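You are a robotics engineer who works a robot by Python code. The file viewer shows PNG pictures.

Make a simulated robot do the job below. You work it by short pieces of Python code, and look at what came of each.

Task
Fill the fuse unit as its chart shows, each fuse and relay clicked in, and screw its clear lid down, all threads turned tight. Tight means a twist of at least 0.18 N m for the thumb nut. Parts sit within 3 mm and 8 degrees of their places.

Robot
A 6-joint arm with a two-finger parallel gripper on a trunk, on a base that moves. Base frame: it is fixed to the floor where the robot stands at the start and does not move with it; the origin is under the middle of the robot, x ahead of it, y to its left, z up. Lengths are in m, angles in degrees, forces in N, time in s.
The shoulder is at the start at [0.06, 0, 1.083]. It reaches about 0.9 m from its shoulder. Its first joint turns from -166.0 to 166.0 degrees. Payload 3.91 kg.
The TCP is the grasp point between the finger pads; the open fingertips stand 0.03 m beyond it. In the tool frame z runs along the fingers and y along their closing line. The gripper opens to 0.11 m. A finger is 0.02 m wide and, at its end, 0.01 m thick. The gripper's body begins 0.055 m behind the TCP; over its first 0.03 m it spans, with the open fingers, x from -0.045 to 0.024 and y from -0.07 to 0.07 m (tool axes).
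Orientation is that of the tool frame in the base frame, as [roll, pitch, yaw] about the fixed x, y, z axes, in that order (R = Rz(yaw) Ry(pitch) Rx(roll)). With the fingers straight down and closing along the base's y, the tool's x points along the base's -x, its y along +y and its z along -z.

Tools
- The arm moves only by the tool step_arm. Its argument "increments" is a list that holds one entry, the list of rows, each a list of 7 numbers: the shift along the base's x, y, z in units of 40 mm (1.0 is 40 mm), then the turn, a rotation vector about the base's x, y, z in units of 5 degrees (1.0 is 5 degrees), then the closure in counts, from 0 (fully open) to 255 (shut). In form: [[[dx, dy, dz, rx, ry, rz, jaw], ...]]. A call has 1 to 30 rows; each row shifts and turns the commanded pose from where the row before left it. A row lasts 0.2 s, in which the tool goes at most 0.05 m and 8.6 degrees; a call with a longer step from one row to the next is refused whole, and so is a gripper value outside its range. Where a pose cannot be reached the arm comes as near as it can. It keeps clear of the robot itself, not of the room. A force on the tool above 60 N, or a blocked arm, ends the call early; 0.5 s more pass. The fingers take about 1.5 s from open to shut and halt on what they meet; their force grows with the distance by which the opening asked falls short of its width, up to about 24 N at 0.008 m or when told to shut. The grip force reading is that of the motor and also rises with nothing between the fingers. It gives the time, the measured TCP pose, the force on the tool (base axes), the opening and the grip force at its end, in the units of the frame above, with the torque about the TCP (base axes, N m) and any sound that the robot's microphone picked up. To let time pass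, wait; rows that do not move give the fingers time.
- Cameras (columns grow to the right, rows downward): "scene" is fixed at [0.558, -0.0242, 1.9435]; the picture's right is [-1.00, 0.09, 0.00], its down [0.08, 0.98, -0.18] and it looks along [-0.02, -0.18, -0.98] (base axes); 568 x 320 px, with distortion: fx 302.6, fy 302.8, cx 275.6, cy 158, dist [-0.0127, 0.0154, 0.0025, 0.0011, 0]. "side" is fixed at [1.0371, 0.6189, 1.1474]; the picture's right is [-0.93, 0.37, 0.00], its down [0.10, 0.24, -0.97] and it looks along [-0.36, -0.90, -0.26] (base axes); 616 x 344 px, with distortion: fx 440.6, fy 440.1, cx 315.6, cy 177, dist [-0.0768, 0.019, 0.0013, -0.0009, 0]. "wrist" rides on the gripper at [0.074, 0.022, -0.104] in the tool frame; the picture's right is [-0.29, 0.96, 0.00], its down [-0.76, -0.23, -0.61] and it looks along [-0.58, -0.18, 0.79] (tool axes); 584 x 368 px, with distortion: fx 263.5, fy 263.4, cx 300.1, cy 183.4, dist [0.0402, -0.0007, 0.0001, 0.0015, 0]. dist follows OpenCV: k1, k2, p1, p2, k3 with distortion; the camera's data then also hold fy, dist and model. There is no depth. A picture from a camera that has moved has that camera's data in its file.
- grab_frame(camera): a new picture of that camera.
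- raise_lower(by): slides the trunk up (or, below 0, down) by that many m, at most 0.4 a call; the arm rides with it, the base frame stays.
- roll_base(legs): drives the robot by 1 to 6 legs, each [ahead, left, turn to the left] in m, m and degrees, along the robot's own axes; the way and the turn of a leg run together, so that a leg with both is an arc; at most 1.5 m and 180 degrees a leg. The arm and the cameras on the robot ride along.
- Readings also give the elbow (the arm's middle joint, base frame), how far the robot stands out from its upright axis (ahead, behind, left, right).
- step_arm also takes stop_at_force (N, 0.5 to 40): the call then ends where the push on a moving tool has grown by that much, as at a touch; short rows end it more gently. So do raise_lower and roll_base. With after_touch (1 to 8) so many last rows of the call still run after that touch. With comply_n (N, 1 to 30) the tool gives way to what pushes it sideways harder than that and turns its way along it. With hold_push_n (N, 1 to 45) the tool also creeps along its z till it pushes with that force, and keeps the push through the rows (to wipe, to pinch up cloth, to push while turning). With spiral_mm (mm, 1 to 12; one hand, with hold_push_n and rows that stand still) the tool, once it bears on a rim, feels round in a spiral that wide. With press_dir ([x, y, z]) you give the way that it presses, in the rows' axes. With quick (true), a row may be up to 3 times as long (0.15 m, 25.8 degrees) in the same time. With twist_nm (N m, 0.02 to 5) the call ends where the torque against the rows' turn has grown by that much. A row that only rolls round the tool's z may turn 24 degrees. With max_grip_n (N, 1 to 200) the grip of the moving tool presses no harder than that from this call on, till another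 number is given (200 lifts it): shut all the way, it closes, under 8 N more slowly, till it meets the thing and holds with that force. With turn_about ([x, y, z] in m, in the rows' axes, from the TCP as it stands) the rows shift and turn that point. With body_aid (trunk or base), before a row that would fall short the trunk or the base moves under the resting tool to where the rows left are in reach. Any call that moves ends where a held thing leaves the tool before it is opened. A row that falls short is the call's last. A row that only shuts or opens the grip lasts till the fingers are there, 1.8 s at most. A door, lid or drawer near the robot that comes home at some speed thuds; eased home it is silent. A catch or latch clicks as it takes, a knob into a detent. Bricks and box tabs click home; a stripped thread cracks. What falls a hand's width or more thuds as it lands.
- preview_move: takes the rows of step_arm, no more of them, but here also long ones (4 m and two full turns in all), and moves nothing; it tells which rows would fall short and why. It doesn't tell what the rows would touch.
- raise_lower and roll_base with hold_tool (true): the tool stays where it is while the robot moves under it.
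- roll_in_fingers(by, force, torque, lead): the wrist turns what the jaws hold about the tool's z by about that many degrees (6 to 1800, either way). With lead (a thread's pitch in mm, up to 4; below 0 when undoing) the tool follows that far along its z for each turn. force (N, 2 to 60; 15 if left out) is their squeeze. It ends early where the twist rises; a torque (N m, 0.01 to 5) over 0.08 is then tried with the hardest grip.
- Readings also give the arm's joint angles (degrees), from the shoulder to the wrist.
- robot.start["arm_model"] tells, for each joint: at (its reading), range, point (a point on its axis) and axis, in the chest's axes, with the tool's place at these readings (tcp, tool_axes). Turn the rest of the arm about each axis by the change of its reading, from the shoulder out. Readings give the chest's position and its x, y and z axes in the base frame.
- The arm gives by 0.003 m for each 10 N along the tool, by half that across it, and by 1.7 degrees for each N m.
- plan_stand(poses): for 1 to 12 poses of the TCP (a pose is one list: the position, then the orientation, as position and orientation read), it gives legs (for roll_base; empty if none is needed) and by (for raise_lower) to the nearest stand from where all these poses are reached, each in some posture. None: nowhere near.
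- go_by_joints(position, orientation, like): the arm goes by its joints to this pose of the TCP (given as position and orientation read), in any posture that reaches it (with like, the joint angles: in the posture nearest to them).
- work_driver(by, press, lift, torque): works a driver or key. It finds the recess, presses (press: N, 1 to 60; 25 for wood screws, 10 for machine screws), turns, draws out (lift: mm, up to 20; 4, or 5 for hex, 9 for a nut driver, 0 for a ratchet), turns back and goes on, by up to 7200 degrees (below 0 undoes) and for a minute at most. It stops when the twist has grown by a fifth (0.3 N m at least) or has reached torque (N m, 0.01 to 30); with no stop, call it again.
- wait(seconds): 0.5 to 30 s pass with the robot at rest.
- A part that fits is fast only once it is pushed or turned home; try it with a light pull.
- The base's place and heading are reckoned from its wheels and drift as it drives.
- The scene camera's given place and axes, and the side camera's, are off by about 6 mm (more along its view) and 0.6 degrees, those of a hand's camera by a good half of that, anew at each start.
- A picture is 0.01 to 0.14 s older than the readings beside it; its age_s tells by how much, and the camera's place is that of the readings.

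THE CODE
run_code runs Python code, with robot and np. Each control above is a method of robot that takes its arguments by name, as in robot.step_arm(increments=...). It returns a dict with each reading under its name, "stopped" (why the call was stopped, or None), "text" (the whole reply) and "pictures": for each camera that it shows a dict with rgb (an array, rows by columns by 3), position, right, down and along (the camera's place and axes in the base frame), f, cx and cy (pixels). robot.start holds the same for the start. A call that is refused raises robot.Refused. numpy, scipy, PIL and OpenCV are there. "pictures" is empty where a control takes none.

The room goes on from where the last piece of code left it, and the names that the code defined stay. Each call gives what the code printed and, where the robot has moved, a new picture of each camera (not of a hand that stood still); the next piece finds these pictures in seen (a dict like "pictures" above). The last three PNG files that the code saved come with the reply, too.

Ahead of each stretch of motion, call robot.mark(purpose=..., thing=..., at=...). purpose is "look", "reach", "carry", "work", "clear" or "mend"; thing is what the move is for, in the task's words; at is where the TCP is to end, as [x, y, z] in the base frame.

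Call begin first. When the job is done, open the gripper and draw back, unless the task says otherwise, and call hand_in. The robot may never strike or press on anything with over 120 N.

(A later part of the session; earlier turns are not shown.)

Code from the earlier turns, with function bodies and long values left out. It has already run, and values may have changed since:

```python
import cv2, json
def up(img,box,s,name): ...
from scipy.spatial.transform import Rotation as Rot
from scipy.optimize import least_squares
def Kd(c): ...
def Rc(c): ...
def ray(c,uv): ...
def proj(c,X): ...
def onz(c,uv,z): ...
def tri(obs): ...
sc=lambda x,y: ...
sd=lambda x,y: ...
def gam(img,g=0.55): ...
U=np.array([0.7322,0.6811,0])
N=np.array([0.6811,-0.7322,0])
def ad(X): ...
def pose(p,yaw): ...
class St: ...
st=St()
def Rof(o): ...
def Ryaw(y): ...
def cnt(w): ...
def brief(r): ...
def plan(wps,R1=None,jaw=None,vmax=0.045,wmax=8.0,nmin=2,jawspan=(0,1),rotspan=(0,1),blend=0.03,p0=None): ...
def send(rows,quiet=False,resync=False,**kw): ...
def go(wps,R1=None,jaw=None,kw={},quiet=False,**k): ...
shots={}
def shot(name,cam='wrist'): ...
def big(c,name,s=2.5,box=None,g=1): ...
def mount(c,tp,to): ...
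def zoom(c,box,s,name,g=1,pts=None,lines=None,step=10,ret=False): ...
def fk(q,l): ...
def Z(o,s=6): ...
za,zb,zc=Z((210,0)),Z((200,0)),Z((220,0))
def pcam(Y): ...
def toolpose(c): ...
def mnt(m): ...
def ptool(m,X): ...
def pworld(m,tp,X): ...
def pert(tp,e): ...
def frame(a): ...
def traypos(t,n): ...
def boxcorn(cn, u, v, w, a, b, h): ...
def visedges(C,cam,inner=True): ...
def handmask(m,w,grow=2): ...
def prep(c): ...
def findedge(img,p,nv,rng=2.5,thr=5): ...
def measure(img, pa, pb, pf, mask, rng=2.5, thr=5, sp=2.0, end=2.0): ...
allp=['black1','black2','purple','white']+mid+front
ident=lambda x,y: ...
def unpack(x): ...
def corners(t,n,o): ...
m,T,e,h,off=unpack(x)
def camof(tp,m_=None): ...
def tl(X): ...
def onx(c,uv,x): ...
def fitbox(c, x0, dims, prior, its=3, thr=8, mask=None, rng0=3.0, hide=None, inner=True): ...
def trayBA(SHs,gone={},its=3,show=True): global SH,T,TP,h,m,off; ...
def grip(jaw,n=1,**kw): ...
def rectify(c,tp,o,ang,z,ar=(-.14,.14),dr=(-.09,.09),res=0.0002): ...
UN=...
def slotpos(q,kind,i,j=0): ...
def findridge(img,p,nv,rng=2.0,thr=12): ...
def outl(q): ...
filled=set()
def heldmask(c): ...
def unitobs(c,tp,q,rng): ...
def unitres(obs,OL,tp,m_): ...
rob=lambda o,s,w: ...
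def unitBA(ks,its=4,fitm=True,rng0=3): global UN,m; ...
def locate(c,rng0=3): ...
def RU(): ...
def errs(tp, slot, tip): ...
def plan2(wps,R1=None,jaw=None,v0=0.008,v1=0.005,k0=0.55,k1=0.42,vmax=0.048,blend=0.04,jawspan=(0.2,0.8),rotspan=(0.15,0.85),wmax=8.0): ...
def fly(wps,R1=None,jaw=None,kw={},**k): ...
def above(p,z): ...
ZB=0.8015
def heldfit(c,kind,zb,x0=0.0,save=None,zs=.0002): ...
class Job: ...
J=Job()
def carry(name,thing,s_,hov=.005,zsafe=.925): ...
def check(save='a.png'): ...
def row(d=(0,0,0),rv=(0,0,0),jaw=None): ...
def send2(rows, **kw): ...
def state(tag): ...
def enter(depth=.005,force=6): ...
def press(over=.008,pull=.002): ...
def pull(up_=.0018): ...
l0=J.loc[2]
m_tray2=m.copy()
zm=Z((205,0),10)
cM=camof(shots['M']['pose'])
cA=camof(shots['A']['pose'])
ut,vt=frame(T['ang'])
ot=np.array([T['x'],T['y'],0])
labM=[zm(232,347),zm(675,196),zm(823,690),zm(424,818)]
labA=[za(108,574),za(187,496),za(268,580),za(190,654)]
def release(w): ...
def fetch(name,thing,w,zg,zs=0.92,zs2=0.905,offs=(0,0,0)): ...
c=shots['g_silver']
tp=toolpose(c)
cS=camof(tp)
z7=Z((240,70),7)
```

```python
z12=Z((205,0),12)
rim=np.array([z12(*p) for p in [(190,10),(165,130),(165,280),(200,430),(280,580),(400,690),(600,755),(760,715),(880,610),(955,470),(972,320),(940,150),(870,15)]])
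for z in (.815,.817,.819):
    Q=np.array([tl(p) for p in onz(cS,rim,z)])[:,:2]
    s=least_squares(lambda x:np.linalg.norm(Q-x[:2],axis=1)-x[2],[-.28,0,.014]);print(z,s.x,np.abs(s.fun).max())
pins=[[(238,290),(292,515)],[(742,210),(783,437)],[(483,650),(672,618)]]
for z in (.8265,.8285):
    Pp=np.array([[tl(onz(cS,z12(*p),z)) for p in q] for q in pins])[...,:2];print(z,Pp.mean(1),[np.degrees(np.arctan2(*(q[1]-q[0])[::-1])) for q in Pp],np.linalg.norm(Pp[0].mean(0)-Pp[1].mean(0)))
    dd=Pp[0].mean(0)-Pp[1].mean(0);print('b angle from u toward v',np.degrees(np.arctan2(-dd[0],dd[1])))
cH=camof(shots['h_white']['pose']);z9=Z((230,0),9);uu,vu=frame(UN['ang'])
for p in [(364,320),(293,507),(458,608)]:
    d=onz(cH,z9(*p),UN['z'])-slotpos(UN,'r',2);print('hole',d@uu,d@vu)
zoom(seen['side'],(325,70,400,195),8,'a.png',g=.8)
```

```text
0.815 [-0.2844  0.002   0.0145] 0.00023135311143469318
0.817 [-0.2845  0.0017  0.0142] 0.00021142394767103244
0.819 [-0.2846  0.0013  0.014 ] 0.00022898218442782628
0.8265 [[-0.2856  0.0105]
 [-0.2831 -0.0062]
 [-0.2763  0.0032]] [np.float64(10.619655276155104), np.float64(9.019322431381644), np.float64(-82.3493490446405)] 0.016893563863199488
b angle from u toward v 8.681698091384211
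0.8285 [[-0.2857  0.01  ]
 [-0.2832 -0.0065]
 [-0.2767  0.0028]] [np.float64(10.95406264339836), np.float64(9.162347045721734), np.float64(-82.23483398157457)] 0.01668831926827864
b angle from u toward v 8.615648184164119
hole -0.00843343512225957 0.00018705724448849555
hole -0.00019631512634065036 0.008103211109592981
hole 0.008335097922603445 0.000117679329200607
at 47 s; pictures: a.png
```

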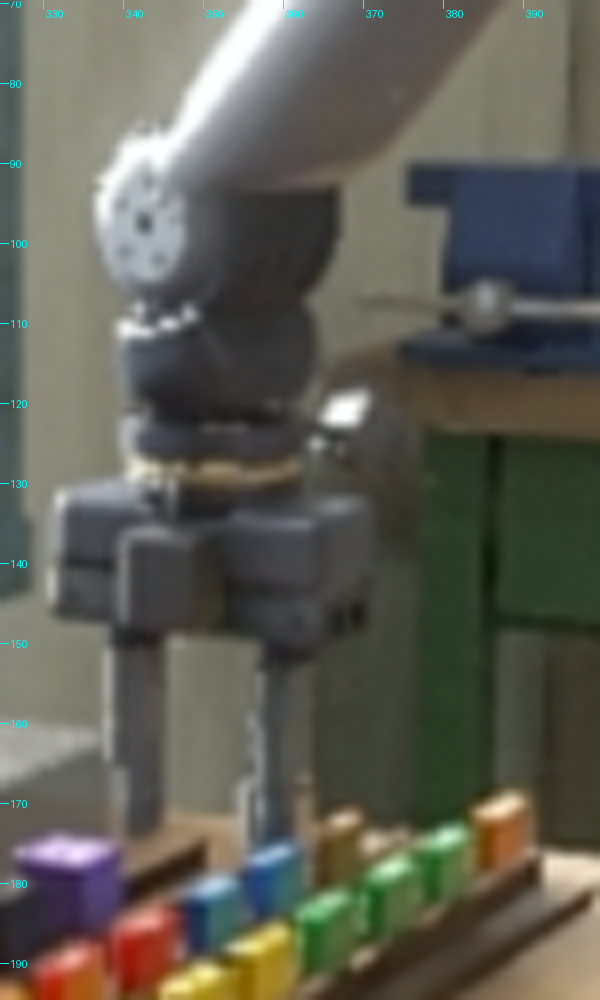

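```python
def ik(p,R,q0):
    def f(z):
        q=np.insert(z,2,0);Tt,Rr=fk(q,None)
        return np.r_[(Tt-p)*1e3,Rot.from_matrix(R.as_matrix()@Rr.T).as_rotvec(degrees=True)*3]
    s=least_squares(f,np.delete(q0,2));return np.insert(s.x,2,0),np.abs(s.fun).max()
PC=np.array([0,0,.028])
def Rt(yaw,tilt): return Ryaw(yaw)*Rot.from_euler('y',tilt,degrees=True)
def tw(a,d,z): return ot+ut*a+vt*d+[0,0,z]
def pivotrows(keys,n,jaw=None,p0=None,R0=None,pc=PC,ease=True):
    # keys: list of (fraction, pivot point, yaw, tilt); smooth interpolation from the present pose
    from scipy.interpolate import PchipInterpolator as Pc
    p0=st.p if p0 is None else p0;R0=st.R if R0 is None else R0
    M=R0.as_matrix();y0=np.degrees(np.arctan2(M[1,1],M[0,1]))+90;y0+=360*np.round((keys[0][2]-y0)/360)
    t0=np.degrees(np.arctan2(M[2,0],-M[2,2]));E=R0*Rt(y0,t0).inv()
    Fr=[0]+[k[0] for k in keys];V=[np.r_[p0+R0.apply(pc),y0,t0]]+[np.r_[k[1],k[2],k[3]] for k in keys]
    sp=Pc(Fr,np.array(V));t=(np.arange(n)+.5)/n
    v=np.minimum(1,np.minimum(t*n,(1-t)*n)/2.5+.05) if ease else np.ones(n)
    f=np.r_[0,np.cumsum(v)]/v.sum();rows=[];pp,RR=p0,R0;poses=[]
    for i in range(1,n+1):
        z=sp(f[i]);R=Rot.from_rotvec(E.as_rotvec()*(1-f[i]))*Rt(z[3],z[4]);p=z[:3]-R.apply(pc)
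        rows.append(row(p-pp,(R*RR.inv()).as_rotvec(degrees=True),st.jaw if jaw is None else st.jaw+(jaw-st.jaw)*min(1,f[i]*1.3)));pp,RR=p,R;poses.append((p,R))
    a=np.array(rows);print('  max step',round(np.linalg.norm(a[:,:3],axis=1).max()*.04,4),round(np.linalg.norm(a[:,3:6],axis=1).max()*5,2))
    return rows,poses
def jpath(poses,q0,every=3):
    q=np.array(q0,float);out=[]
    for p,R in poses: q,e_=ik(p,R,q);out.append(q)
    out=np.array(out);print(np.round(np.delete(out,2,1)[list(range(0,len(out)-1,every))+[-1]],0),'max dq',np.round(np.abs(np.diff(out,axis=0)).max(),1),'err',round(e_,2));return q
PF=tw(-.2845,.0018,.8015);YF=209.04
PL=0.2*U+0.53*N+[0,0,.7805+.0142];YL=222.
PR=tw(.006,0,ZB+.015);YR=232.
rows1,po=pivotrows([(.35,tw(-.228,0,.845),216,-8),(1,PF+[0,0,.045],YF,-45)],12,cnt(.044));q=jpath(po,st.r['joint angles'])
_,po=pivotrows([(1,PF,YF,-45)],6,p0=po[-1][0],R0=po[-1][1]);q=jpath(po,q)
_,po=pivotrows([(.15,PF+[0,0,.07],YF,-43),(.55,(PF+PL)/2+[0,0,.09],215,0),(1,PL+[0,0,.025],YL,45)],26,p0=po[-1][0],R0=po[-1][1]);q=jpath(po,q)
_,po=pivotrows([(1,PL,YL,45)],5,p0=po[-1][0],R0=po[-1][1]);q=jpath(po,q)
_,po=pivotrows([(1,PL,YL,-45)],26,p0=po[-1][0],R0=po[-1][1]);q=jpath(po,q)
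_,po=pivotrows([(.2,PL+[0,0,.07],YL,-40),(.6,(PR+PL)/2+[0,0,.09],226,15),(1,PR+[0,0,.04],YR,45)],26,p0=po[-1][0],R0=po[-1][1]);q=jpath(po,q)
print(robot.preview_move(increments=[rows1])['text'])
```

```text
max step 0.0147 7.3
[[  23.   56.   79.    0.   44. -109.]
 [  27.   54.   78.    8.   51. -115.]
 [  33.   58.   72.   20.   60. -126.]
 [  43.   67.   60.   33.   77. -134.]
 [  45.   71.   55.   37.   84. -136.]] max dq 6.6 err 0.0
  max step 0.0118 0.0
[[  45.   71.   54.   37.   84. -136.]
 [  45.   75.   53.   37.   82. -137.]
 [  45.   76.   52.   38.   81. -138.]] max dq 1.4 err 0.0
  max step 0.0258 5.76
[[  45.   75.   53.   38.   82. -137.]
 [  45.   68.   56.   36.   84. -134.]
 [  43.   61.   64.   33.   78. -133.]
 [  36.   49.   83.   24.   60. -128.]
 [  23.   38.  100.    8.   44. -111.]
 [  10.   33.  110.  -13.   37.  -83.]
 [  -5.   35.  115.  -34.   38.  -51.]
 [ -21.   43.  116.  -45.   45.  -27.]
 [ -34.   53.  112.  -45.   53.  -14.]
 [ -35.   55.  112.  -45.   54.  -14.]] max dq 10.7 err 0.0
  max step 0.0089 0.0
[[-35.  55. 112. -45.  54. -13.]
 [-35.  59. 111. -47.  52. -11.]
 [-35.  59. 110. -47.  52. -11.]] max dq 1.6 err 0.0
  max step 0.0018 3.78
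[[ -35.   59.  111.  -47.   51.  -11.]
 [ -30.   53.  115.  -47.   41.  -15.]
 [ -23.   49.  120.  -46.   29.  -22.]
 [ -15.   46.  123.  -38.   18.  -38.]
 [  -5.   44.  125.    0.   11.  -84.]
 [   5.   45.  125.   47.   16. -140.]
 [  14.   48.  123.   59.   26. -161.]
 [  22.   53.  120.   60.   37. -169.]
 [  27.   58.  116.   58.   47. -173.]
 [  28.   59.  116.   58.   48. -173.]] max dq 23.0 err 0.0
  max step 0.0182 7.31
[[  28.   58.  116.   58.   48. -173.]
 [  27.   48.  119.   53.   50. -164.]
 [  23.   39.  121.   49.   47. -155.]
 [  10.   31.  119.   33.   38. -128.]
 [  -6.   31.  112.   -3.   38.  -84.]
 [ -15.   36.  103.  -24.   46.  -61.]
 [ -19.   43.   96.  -35.   54.  -52.]
 [ -22.   51.   88.  -44.   60.  -46.]
 [ -23.   58.   81.  -49.   64.  -44.]
 [ -23.   59.   81.  -49.   65.  -44.]] max dq 15.3 err 0.0
every row is in reach
at 47 s; pictures: scene, wrist, side
```

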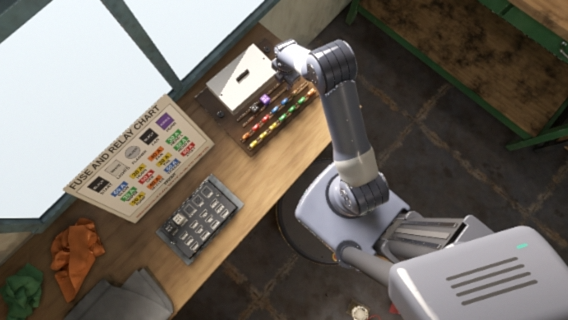

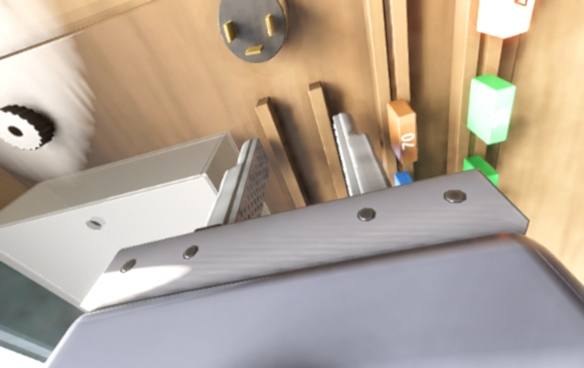

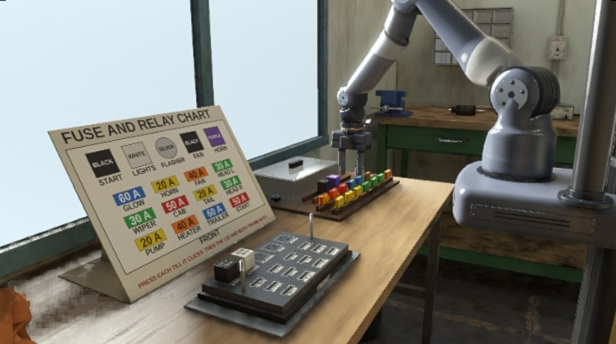

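```python
PL=tw(-.2845,.001,.7865+.0142);YL=229.
PR=tw(-.221,0,ZB+.015);YR=238.
rows1,po=pivotrows([(.35,tw(-.228,0,.845),216,-10),(1,PF+[0,0,.045],YF,-52)],13,cnt(.044));q=jpath(po,st.r['joint angles'],6)
_,po=pivotrows([(1,PF,YF,-52)],6,p0=po[-1][0],R0=po[-1][1]);q=jpath(po,q,6)
_,po=pivotrows([(.2,PF+[0,0,.04],YF,-47),(.7,PF+[0,0,.045],224,15),(1,PL+[0,0,.02],YL,38)],22,p0=po[-1][0],R0=po[-1][1]);q=jpath(po,q,5)
_,po=pivotrows([(1,PL,YL,38)],5,p0=po[-1][0],R0=po[-1][1]);q=jpath(po,q,6)
def bodycorn(p,R):
    X=np.array([(x,y,z) for x in(-.045,.024) for y in(-.07,.07) for z in(-.055,)]);return np.array([tl(v) for v in p+R.apply(X)])
print(bodycorn(*po[-1]))
_,po=pivotrows([(1,PL,YL,-52)],26,p0=po[-1][0],R0=po[-1][1]);q=jpath(po,q,5);print(bodycorn(*po[-1]))
_,po=pivotrows([(.2,PL+[0,0,.04],YL,-45),(.7,PL+[0,0,.06],234,15),(1,PR+[0,0,.03],YR,38)],22,p0=po[-1][0],R0=po[-1][1]);q=jpath(po,q,5)
print(robot.preview_move(increments=[rows1])['text'])
```

```text
max step 0.0136 7.46
[[  23.   57.   79.    1.   44. -109.]
 [  33.   58.   72.   20.   60. -126.]
 [  47.   75.   50.   41.   90. -137.]] max dq 6.8 err 0.0
  max step 0.0118 0.0
[[  47.   75.   50.   41.   90. -137.]
 [  47.   80.   48.   41.   88. -139.]] max dq 1.5 err 0.0
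  max step 0.0133 8.08
[[  47.   80.   48.   41.   88. -138.]
 [  45.   71.   55.   37.   83. -136.]
 [  34.   58.   69.   12.   59. -125.]
 [  22.   53.   83.  -29.   40.  -93.]
 [  15.   58.   88.  -65.   38.  -57.]
 [  15.   58.   88.  -66.   39.  -55.]] max dq 8.7 err 0.0
  max step 0.0071 0.0
[[ 15.  58.  88. -67.  39. -55.]
 [ 15.  61.  88. -69.  38. -52.]] max dq 1.1 err 0.0
[[-0.1859  0.0528  0.8384]
 [-0.2133 -0.0846  0.8384]
 [-0.2393  0.0634  0.8809]
 [-0.2666 -0.0739  0.8809]]
  max step 0.0018 3.78
[[  15.   61.   88.  -67.   37.  -54.]
 [  22.   58.   83.  -32.   34.  -93.]
 [  30.   60.   74.   -1.   46. -125.]
 [  36.   67.   61.   15.   65. -140.]
 [  41.   77.   45.   25.   87. -145.]
 [  43.   88.   29.   32.  104. -143.]] max dq 8.8 err 0.0
[[-0.3078  0.077   0.8873]
 [-0.3351 -0.0603  0.8873]
 [-0.3495  0.0853  0.8329]
 [-0.3768 -0.052   0.8329]]
  max step 0.0167 7.38
[[  43.   88.   30.   32.  104. -143.]
 [  41.   76.   43.   27.   95. -143.]
 [  33.   58.   67.    9.   62. -136.]
 [  22.   50.   86.  -28.   36. -103.]
 [   9.   52.   95.  -67.   37.  -56.]
 [   8.   52.   95.  -69.   37.  -55.]] max dq 10.8 err 0.0
every row is in reach
at 47 s; pictures: scene, wrist, side
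```

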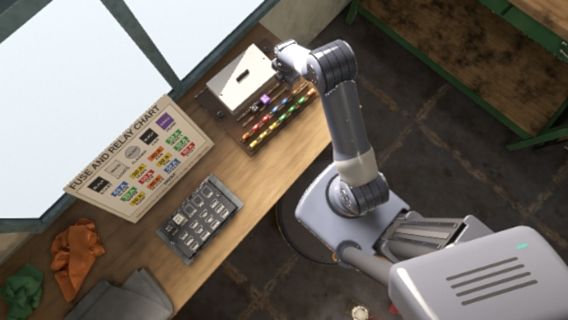

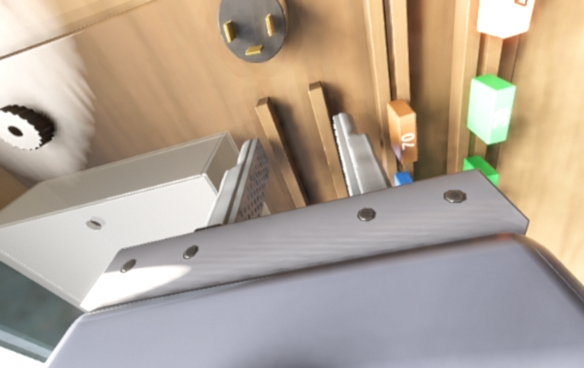

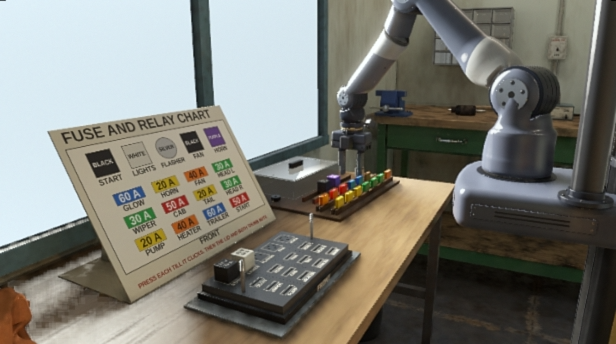

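```python
robot.mark(purpose='mend',thing='silver flasher relay',at=(PF-Rt(YF,-52).apply(PC)).tolist())
rows1,po=pivotrows([(.35,tw(-.228,0,.845),216,-10),(1,PF+[0,0,.04],YF,-52)],15,cnt(.046))
r=send(rows1)
c=shot('N');tp=toolpose(c)
def cylL(tp,cen,ax,rad=.0142,hh=.015):
    ax=np.array(ax,float);ax/=np.linalg.norm(ax);a=np.cross(ax,[.3,.5,.1]);a/=np.linalg.norm(a);b=np.cross(ax,a);t=np.linspace(0,2*np.pi,40)
    return [pworld(m,tp,cen+ax*s_*hh+rad*(np.cos(t)[:,None]*a+np.sin(t)[:,None]*b)) for s_ in(-1,1)]
zoom(c,(200,0,400,200),5,'a.png',lines=cylL(tp,PF,[0,0,1]))
print('pivot off',(tp[0]+tp[1]@PC-PF-[0,0,.04])*1e3,(Rt(YF,-52)*Rot.from_matrix(tp[1]).inv()).as_rotvec(degrees=True))
```

```text
max step 0.0119 6.41
t 50.8 pos [0.407, -0.5924, 0.8578] ori [-179.2, 51.9, -150.2] F [-0.1, 0.4, 0.5] M [-0.02, 0.01, -0.03] w 0.0449 g 0.0 stop None | cmd-meas mm [-0.5 -1.7  0.9]
   >> joints allow a turn about the tool's z of: [310.0, -30.0]
pivot off [ 0.0411  1.3638 -1.0998] [ 0.4737  0.1458 -0.1211]
at 51 s; pictures: scene, wrist, side, a.png
```

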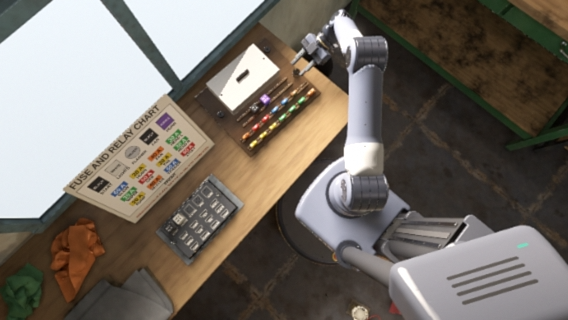

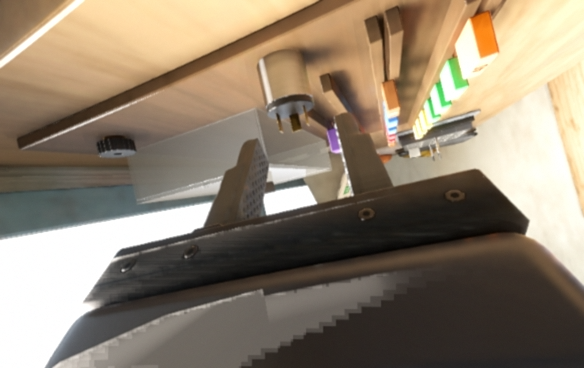

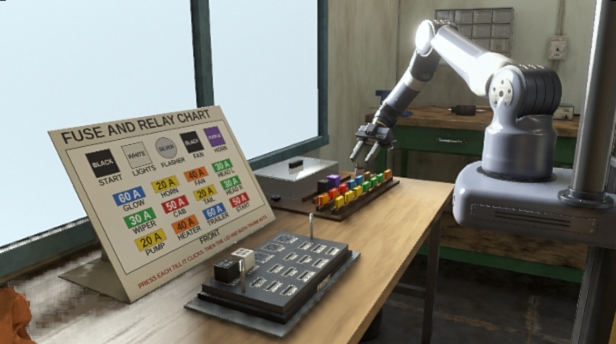

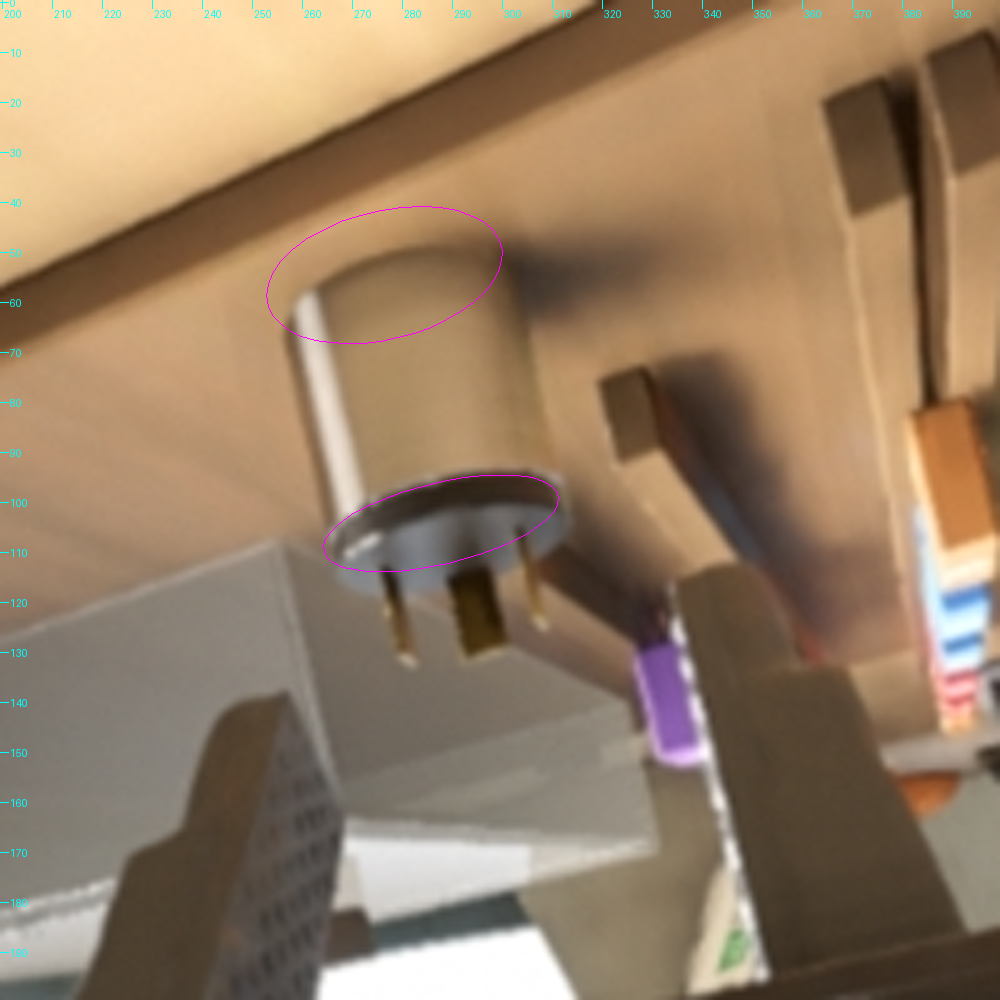

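```python
cN=camof(tp);z5=Z((200,0),5)
for a,b in [((480,150),(617,463)),((572,120),(665,450)),((485,97),(598,380)),((567,75),(647,366))]:
    X,e_=tri([(cS,z7(*a)),(cN,z5(*b))]);print('rail',tl(X),e_)
for a,b in [((238,290),(411,664)),((742,210),(544,627)),((483,650),(464,659)),((672,618),(507,649))]:
    X,e_=tri([(cS,z12(*a)),(cN,z5(*b))]);print('pin tip',tl(X),e_)
L=[]
for n in ['orange2','brown','green3','purple']:
    C=corners(T,n,off[allp.index(n)]);L+=[pworld(m,tp,C[list(ed)]) for ed in visedges(C,cN['position'])]
zoom(c,(310,0,520,170),6,'a.png',lines=L)
zoom(c,(245,40,325,140),10,'b.png',g=.8)
```

```text
rail [-0.247  -0.0134  0.8029] [array([ 0.7, -0.1]), array([-0.5,  0.2])]
rail [-0.2474 -0.0206  0.8036] [array([ 0.4, -0.1]), array([-0.3,  0.1])]
rail [-0.2473 -0.0138  0.7909] [array([ 0.1, -0. ]), array([-0.1,  0. ])]
rail [-0.2472 -0.0208  0.7915] [array([ 0.3, -0. ]), array([-0.2,  0.1])]
pin tip [-0.2889  0.008   0.8322] [array([ 0.8, -0. ]), array([-0.5,  0.2])]
pin tip [-0.2864 -0.0078  0.8321] [array([ 0.9, -0.1]), array([-0.5,  0.2])]
pin tip [-0.2773  0.0053  0.8306] [array([ 0.7, -0. ]), array([-0.4,  0.2])]
pin tip [-0.2765 -0.0007  0.8307] [array([-0.6,  0. ]), array([ 0.3, -0.1])]
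at 51 s; pictures: a.png, b.png
```

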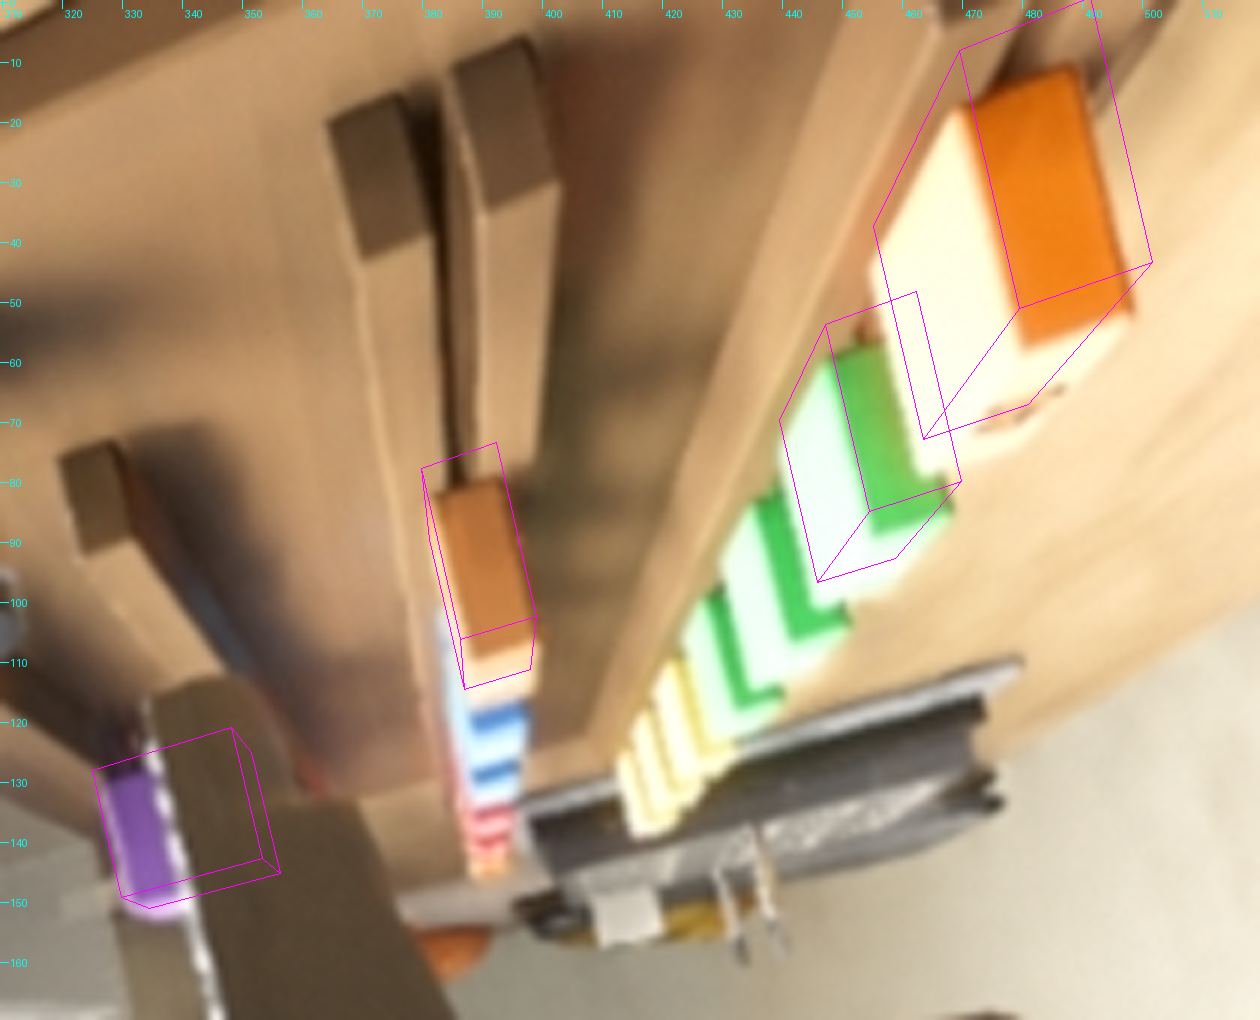

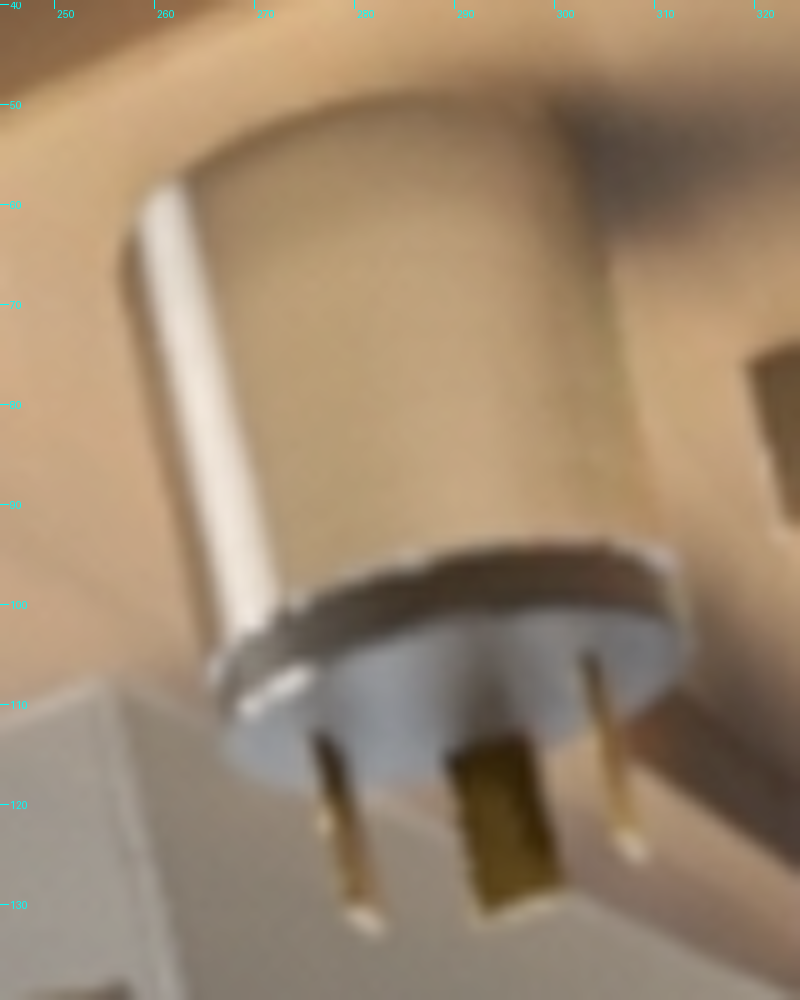

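```python
taken={'black1','white'}
def locate_tray(c,sp=.001,sr=.15,e0=None,rng0=3,skip=(),extra=None,show=None,only=None):
    tp0=toolpose(c);e=np.zeros(6) if e0 is None else np.array(e0,float);mask0=heldmask(c)
    if extra is not None: mask0=mask0|extra
    pc,Rm=mnt(m)
    for it in range(4):
        tp=pert(tp0,e);cam=tp[0]+tp[1]@pc;obs=[];L=[];mask=mask0.copy()
        ns=[n for n in allp if n not in taken];CC={n:corners(T,n,np.zeros(3)) for n in ns}
        for n in sorted(ns,key=lambda n:np.linalg.norm(CC[n].mean(0)-cam)):
            C=CC[n]
            if (((C-tp[0])@tp[1]-pc)@Rm[2]).min()<.04: continue
            pp=pworld(m,tp,C)
            if np.abs(pp.mean(0)-[300,180]).max()>360: continue
            if n not in skip and (only is None or n in only):
                for a,b in visedges(C,cam):
                    pf=lambda s_:pworld(m,tp,C[a]+(C[b]-C[a])*s_);L.append(pp[[a,b]])
                    obs+=[(*(C[a]+(C[b]-C[a])*s_),*q,*nv) for s_,q,nv,g_ in measure(prep(c),pf(0),pf(1),pf,mask,rng=rng0 if it<2 else 1.6,thr=8)]
            cv2.fillConvexPoly(mask,cv2.convexHull(np.round(pp).astype(np.int32)),1)
        obs=np.array(obs)
        if len(obs)<20: print('  FEW OBS');c['pose']=tp0;return tp0
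        f=lambda e:((pworld(m,pert(tp0,e),obs[:,:3])-obs[:,3:5])*obs[:,5:7]).sum(1)
        e=least_squares(lambda e:np.r_[rob(f(e),.3,.6),e[:3]/sp,e[3:]/np.radians(sr)],e,x_scale=.001).x
    c['pose']=pert(tp0,e);print('  tray locate n',len(obs),'res',round(float(np.median(np.abs(f(e)))),2),'e',np.round(e*1e3,2))
    c['L']=L;return c['pose']
tp=locate_tray(c,.005,.3,e0=np.r_[-.002*ut-[0,0,.0025],0,0,0],rng0=3.5,only=['orange2','brown','green3','green2','purple'])
zoom(c,(240,0,520,170),5,'a.png',lines=c['L']+cylL(tp,PF,[0,0,1]))
cN=camof(tp)
for a,b in [((480,150),(617,463)),((572,120),(665,450)),((485,97),(598,380)),((567,75),(647,366))]:
    X,e_=tri([(cS,z7(*a)),(cN,z5(*b))]);print('rail',tl(X),e_)
for a,b in [((238,290),(411,664)),((742,210),(544,627)),((483,650),(464,659)),((672,618),(507,649))]:
    X,e_=tri([(cS,z12(*a)),(cN,z5(*b))]);print('pin tip',tl(X),e_)
print('pivot',tl(tp[0]+tp[1]@PC),(Rt(YF,-52)*Rot.from_matrix(tp[1]).inv()).as_rotvec(degrees=True))
```

```text
tray locate n 207 res 0.38 e [-1.86 -2.7  -2.18  1.29  3.02  6.69]
rail [-0.2458 -0.0127  0.7991] [array([-0.1,  0. ]), array([ 0.1, -0. ])]
rail [-0.2463 -0.0201  0.7998] [array([-0.5,  0.1]), array([ 0.4, -0.1])]
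rail [-0.2461 -0.0131  0.7869] [array([-0.6,  0.1]), array([ 0.5, -0.2])]
rail [-0.246  -0.0203  0.7874] [array([-0.5,  0.1]), array([ 0.4, -0.1])]
pin tip [-0.2889  0.0094  0.829 ] [array([-0.6,  0. ]), array([ 0.3, -0.2])]
pin tip [-0.2864 -0.0068  0.829 ] [array([-0.7,  0.1]), array([ 0.4, -0.2])]
pin tip [-0.277   0.0066  0.8274] [array([-0.5,  0. ]), array([ 0.3, -0.2])]
pin tip [-0.2762  0.0005  0.8276] [array([-1.9,  0.2]), array([ 1.1, -0.5])]
pivot [-0.2868  0.0016  0.8382] [ 0.3993 -0.0258 -0.5051]
at 51 s; pictures: a.png
```

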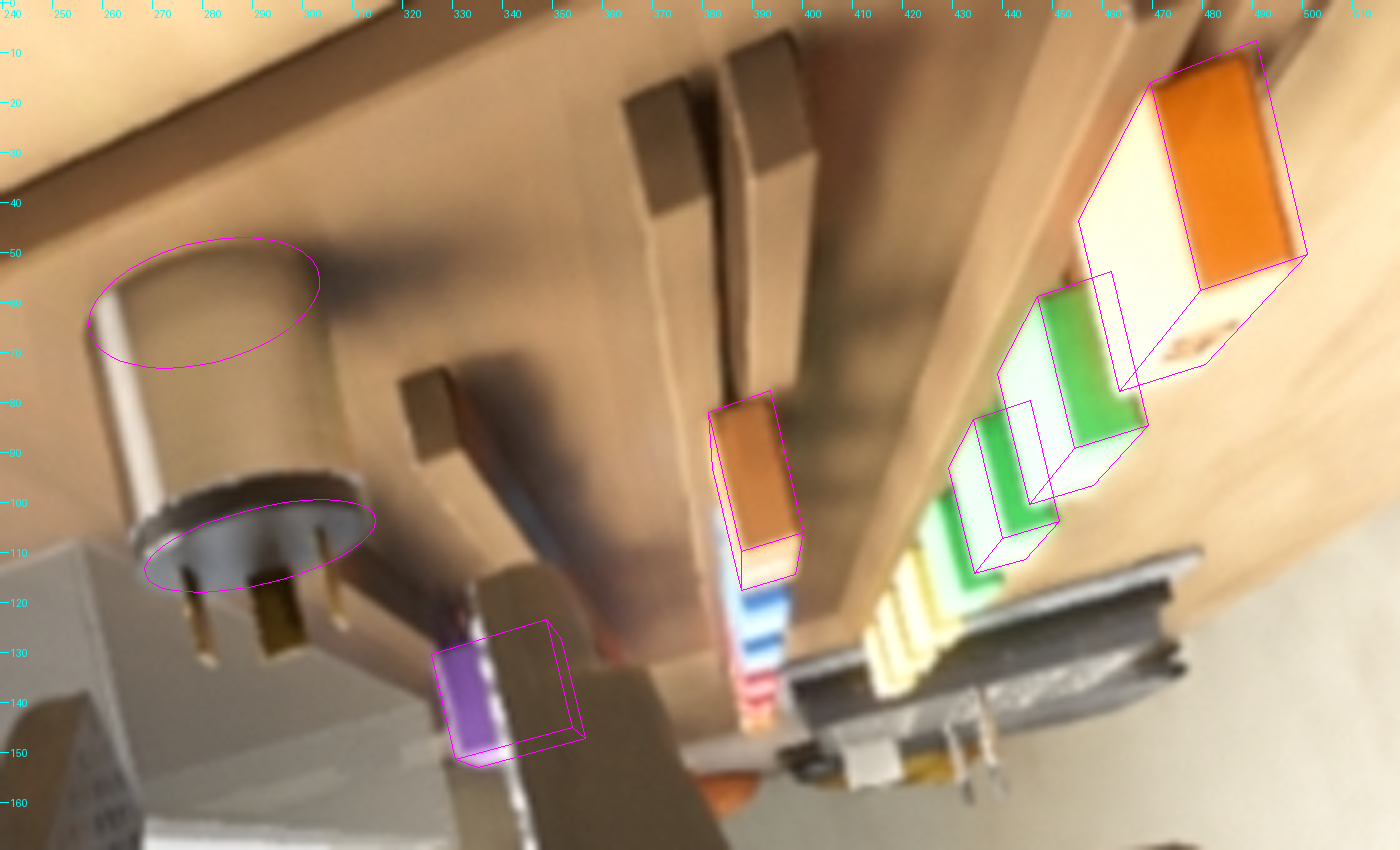

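```python
PF=tw(-.2845,.0018,.8022)
dl=PF-(tp[0]+tp[1]@PC)
rows=[row(dl*[.5,.5,.08]),row(dl*[.5,.5,.14])]+[row(dl*[0,0,k]) for k in (.17,.17,.16,.13,.09,.06)]
r=send2(rows,stop_at_force=5)
c=shot('O');tp=locate_tray(c,.005,.3,e0=[-.0019,-.0027,-.0022,0,0,.005],only=['orange2','brown','green3','green2'])
print('pivot',tl(tp[0]+tp[1]@PC))
zoom(c,(220,40,520,220),4.5,'a.png',lines=c['L']+cylL(tp,PF,[0,0,1]))
```

```text
t 52.9 pos [0.4094, -0.5915, 0.8212] ori [-179.2, 51.9, -150.2] F [0.2, -0.1, -0.1] M [0.02, -0.03, 0.0] w 0.0449 g 0.1 stop None | cmd-meas mm [-0.9 -1.4  1.6]
   >> joints allow a turn about the tool's z of: [310.0, -30.0]
  tray locate n 179 res 0.22 e [-3.56 -5.08 -1.74 -0.35  2.02  4.87]
pivot [-0.2871  0.0029  0.8026]
at 53 s; pictures: scene, wrist, side, a.png
```

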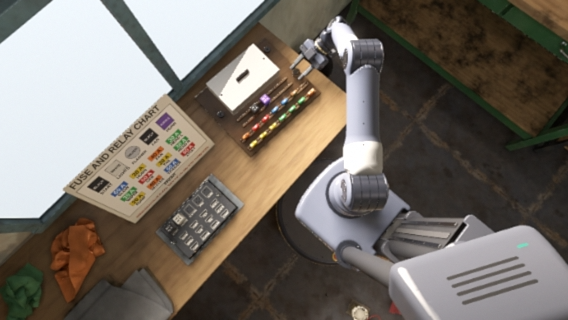

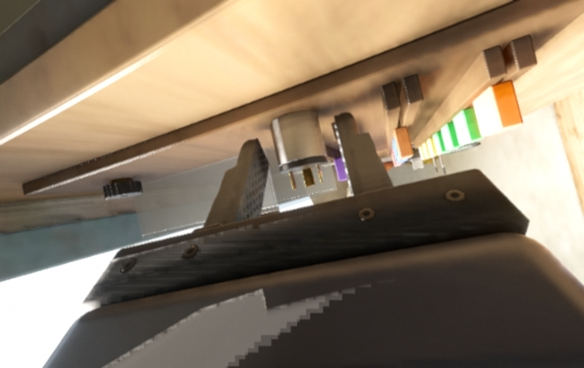

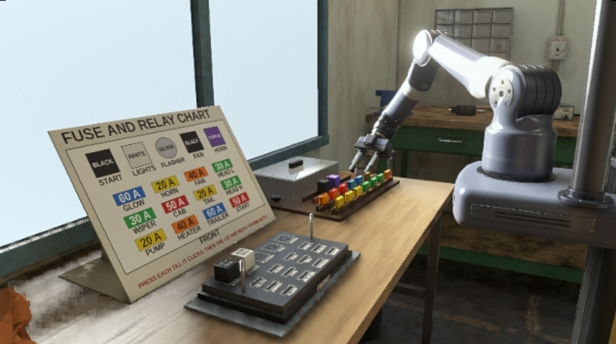

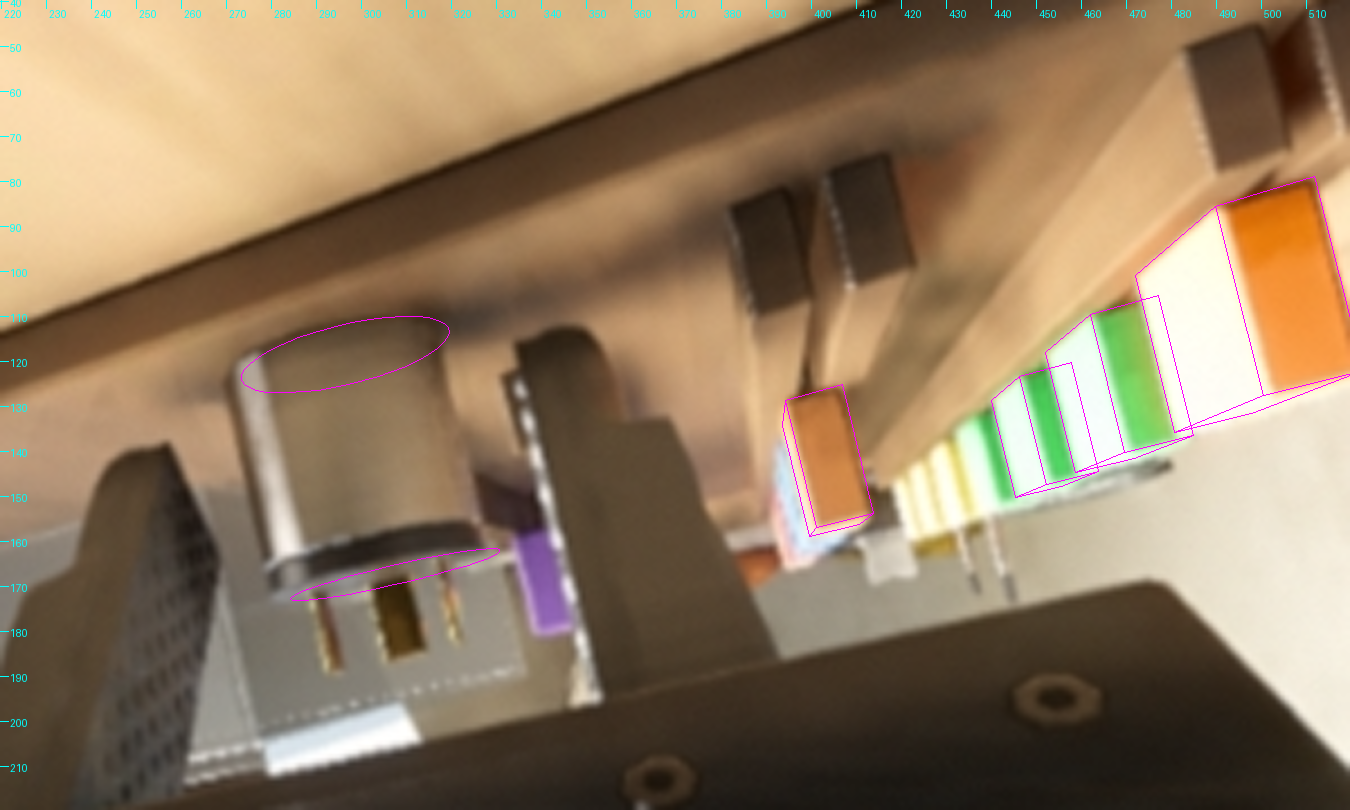

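```python
r=grip(255)
c=shot('Pp')
def fitcyl(c,cen,ax,rad=.014,hh=.015,prior=(.003,.0005,.003,.03),thr=5,mask=None,ret=False):
    # silhouette of a cylinder in the tool frame; axis in the x-z plane at angle ax
    x0=np.r_[cen,ax];x=x0.copy();cam=mnt(m)[0]
    if mask is None: mask=handmask(m,c['w'],1)
    t=np.linspace(0,2*np.pi,72,endpoint=False)
    def pts(x):
        a=np.array([np.sin(x[3]),0,np.cos(x[3])]);b=np.array([0,1.,0]);d=np.cross(a,b)
        return np.concatenate([x[:3]+a*s_*hh+rad*(np.cos(t)[:,None]*b+np.sin(t)[:,None]*d) for s_ in(-1,1)])
    for it in range(4):
        pp=ptool(m,pts(x));hull=cv2.convexHull(pp.astype(np.float32),returnPoints=False).ravel();obs=[]
        for a,b in zip(hull,np.roll(hull,-1)):
            L=np.linalg.norm(pp[b]-pp[a]);tv=(pp[b]-pp[a])/L;nv=np.array([tv[1],-tv[0]]);n=max(1,int(L/2))
            for s_ in (np.arange(n)+.5)/n:
                p=pp[a]+(pp[b]-pp[a])*s_
                if mask[int(round(p[1])),int(round(p[0]))]: continue
                e_=findedge(prep(c),p,nv,3 if it<2 else 1.8,thr)
                if e_: obs.append((a,b,s_,*e_[0],*nv))
        obs=np.array(obs);I=obs[:,:2].astype(int)
        def res(x):
            pp=ptool(m,pts(x));o=((pp[I[:,0]]*(1-obs[:,2:3])+pp[I[:,1]]*obs[:,2:3]-obs[:,3:5])*obs[:,5:7]).sum(1)
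            return np.r_[rob(o,.4,.6),(x-x0)/prior]
        x=least_squares(res,x,x_scale=.001).x
    pp=ptool(m,pts(x));return x,[pp[:72],pp[72:]],obs[:,3:5]
x,L,ob=fitcyl(shots['O'],[0,0,.028],np.radians(52),prior=(.003,.002,.003,.005));print(x[:3]*1e3,np.degrees(x[3]))
zoom(shots['O'],(240,80,380,210),7,'b.png',g=.7,lines=L,pts=ob)
x,L,ob=fitcyl(c,x[:3]*[1,0,1],np.radians(52));print(x[:3]*1e3,np.degrees(x[3]))
zoom(c,(240,80,380,210),7,'a.png',g=.7,lines=L,pts=ob)
```

```text
t 53.7 pos [0.4097, -0.5913, 0.8215] ori [-179.5, 52.0, -150.3] F [-0.5, -1.0, 0.4] M [-0.01, -0.01, 0.01] w 0.028 g 24.1 stop None | cmd-meas mm [-1.2 -1.6  1.3]
   >> mean force: [-0.1, 0.24, -0.04]
   >> joints allow a turn about the tool's z of: [310.0, -30.0]
[-0.9112  0.2994 31.4125] 51.80207700750103
[-1.2993  0.1778 33.0163] 50.4067978240844
at 54 s; pictures: scene, wrist, side, b.png, a.png
```

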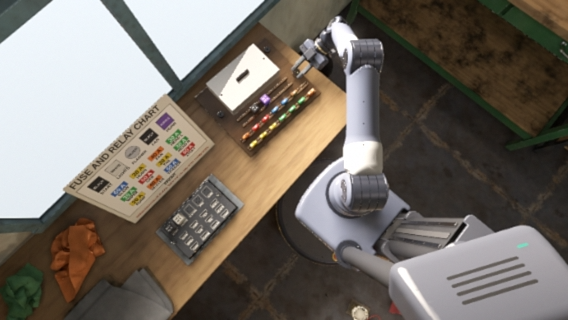

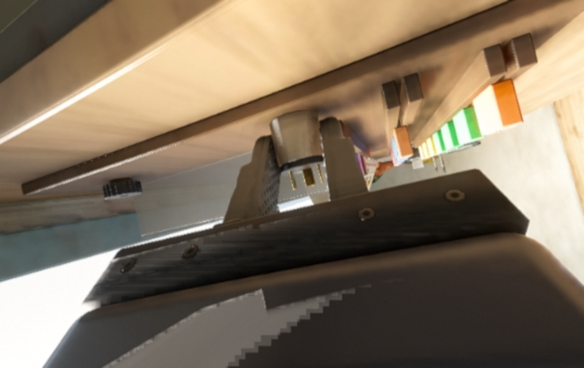

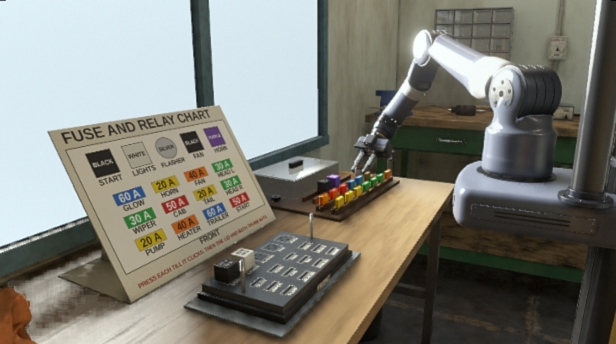

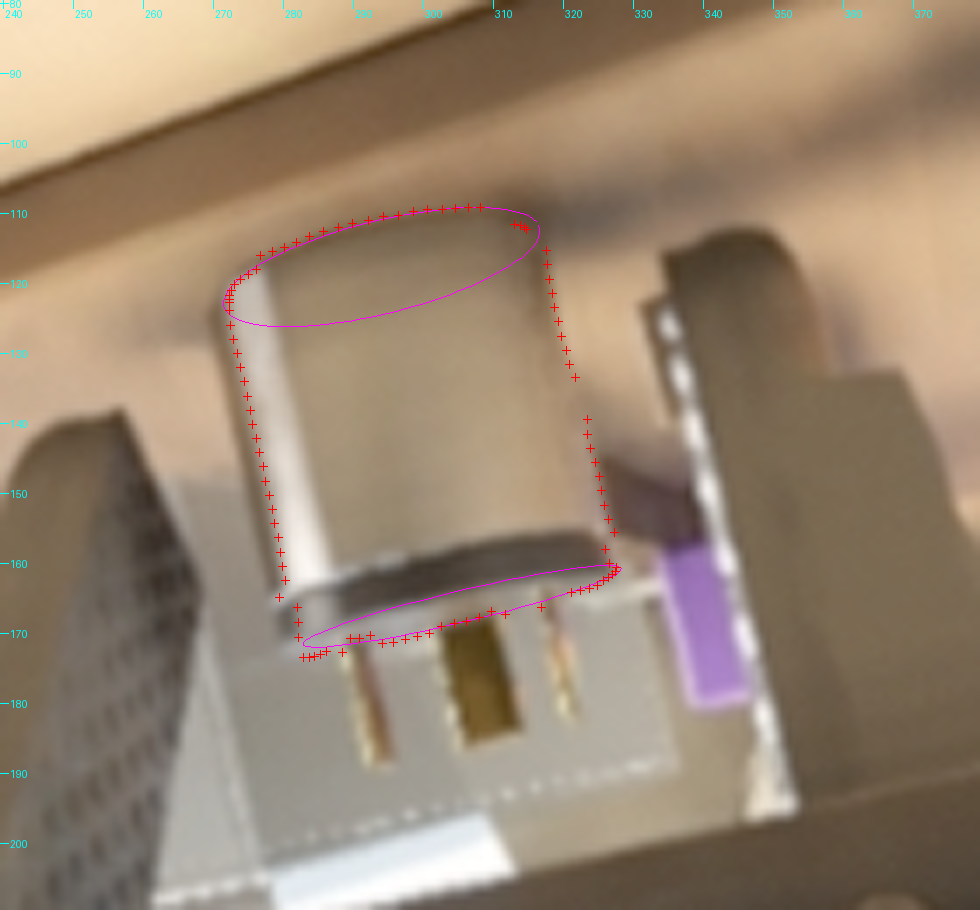

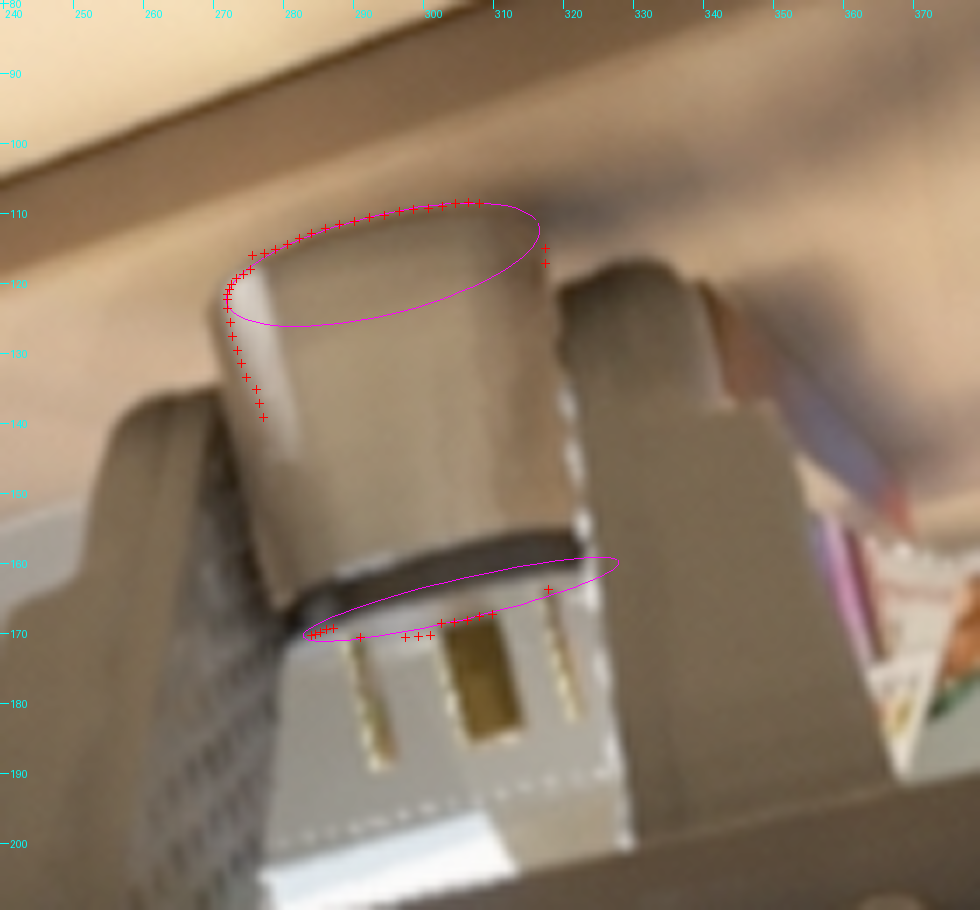

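```python
PC1=np.array([-.0005,0,.030])
PL=tw(-.2835,.001,.7865+.0145)
robot.mark(purpose='mend',thing='silver flasher relay',at=(PL-Rt(YL,38).apply(PC1)).tolist())
p_now=st.p+st.R.apply(PC1)
rows,po=pivotrows([(.2,p_now+[0,0,.035],YF+1,-47),(.7,PL+[0,0,.042],224,15),(1,PL+[0,0,.02],YL,38)],24,pc=PC1)
r=send(rows)
c=shot('Q');tp=toolpose(c)
print('pivot',tl(tp[0]+tp[1]@PC1),(Rt(YL,38)*Rot.from_matrix(tp[1]).inv()).as_rotvec(degrees=True))
zoom(c,(240,80,380,210),7,'a.png',g=.7)
zoom(robot.grab_frame(camera='side')['pictures']['side'],(310,110,410,200),9,'b.png',g=.8)
```

```text
max step 0.0108 7.29
t 58.8 pos [0.4389, -0.5677, 0.843] ori [180.0, -38.3, -130.7] F [-1.0, 0.7, -1.5] M [0.02, 0.02, -0.02] w 0.028 g 23.4 stop None | cmd-meas mm [-0.9 -0.8  1.9]
   >> joints allow a turn about the tool's z of: [220.0, -110.0]
pivot [-0.2822  0.001   0.8196] [ 0.2089 -0.2342 -0.2891]
at 59 s; pictures: scene, wrist, side, a.png, b.png
```

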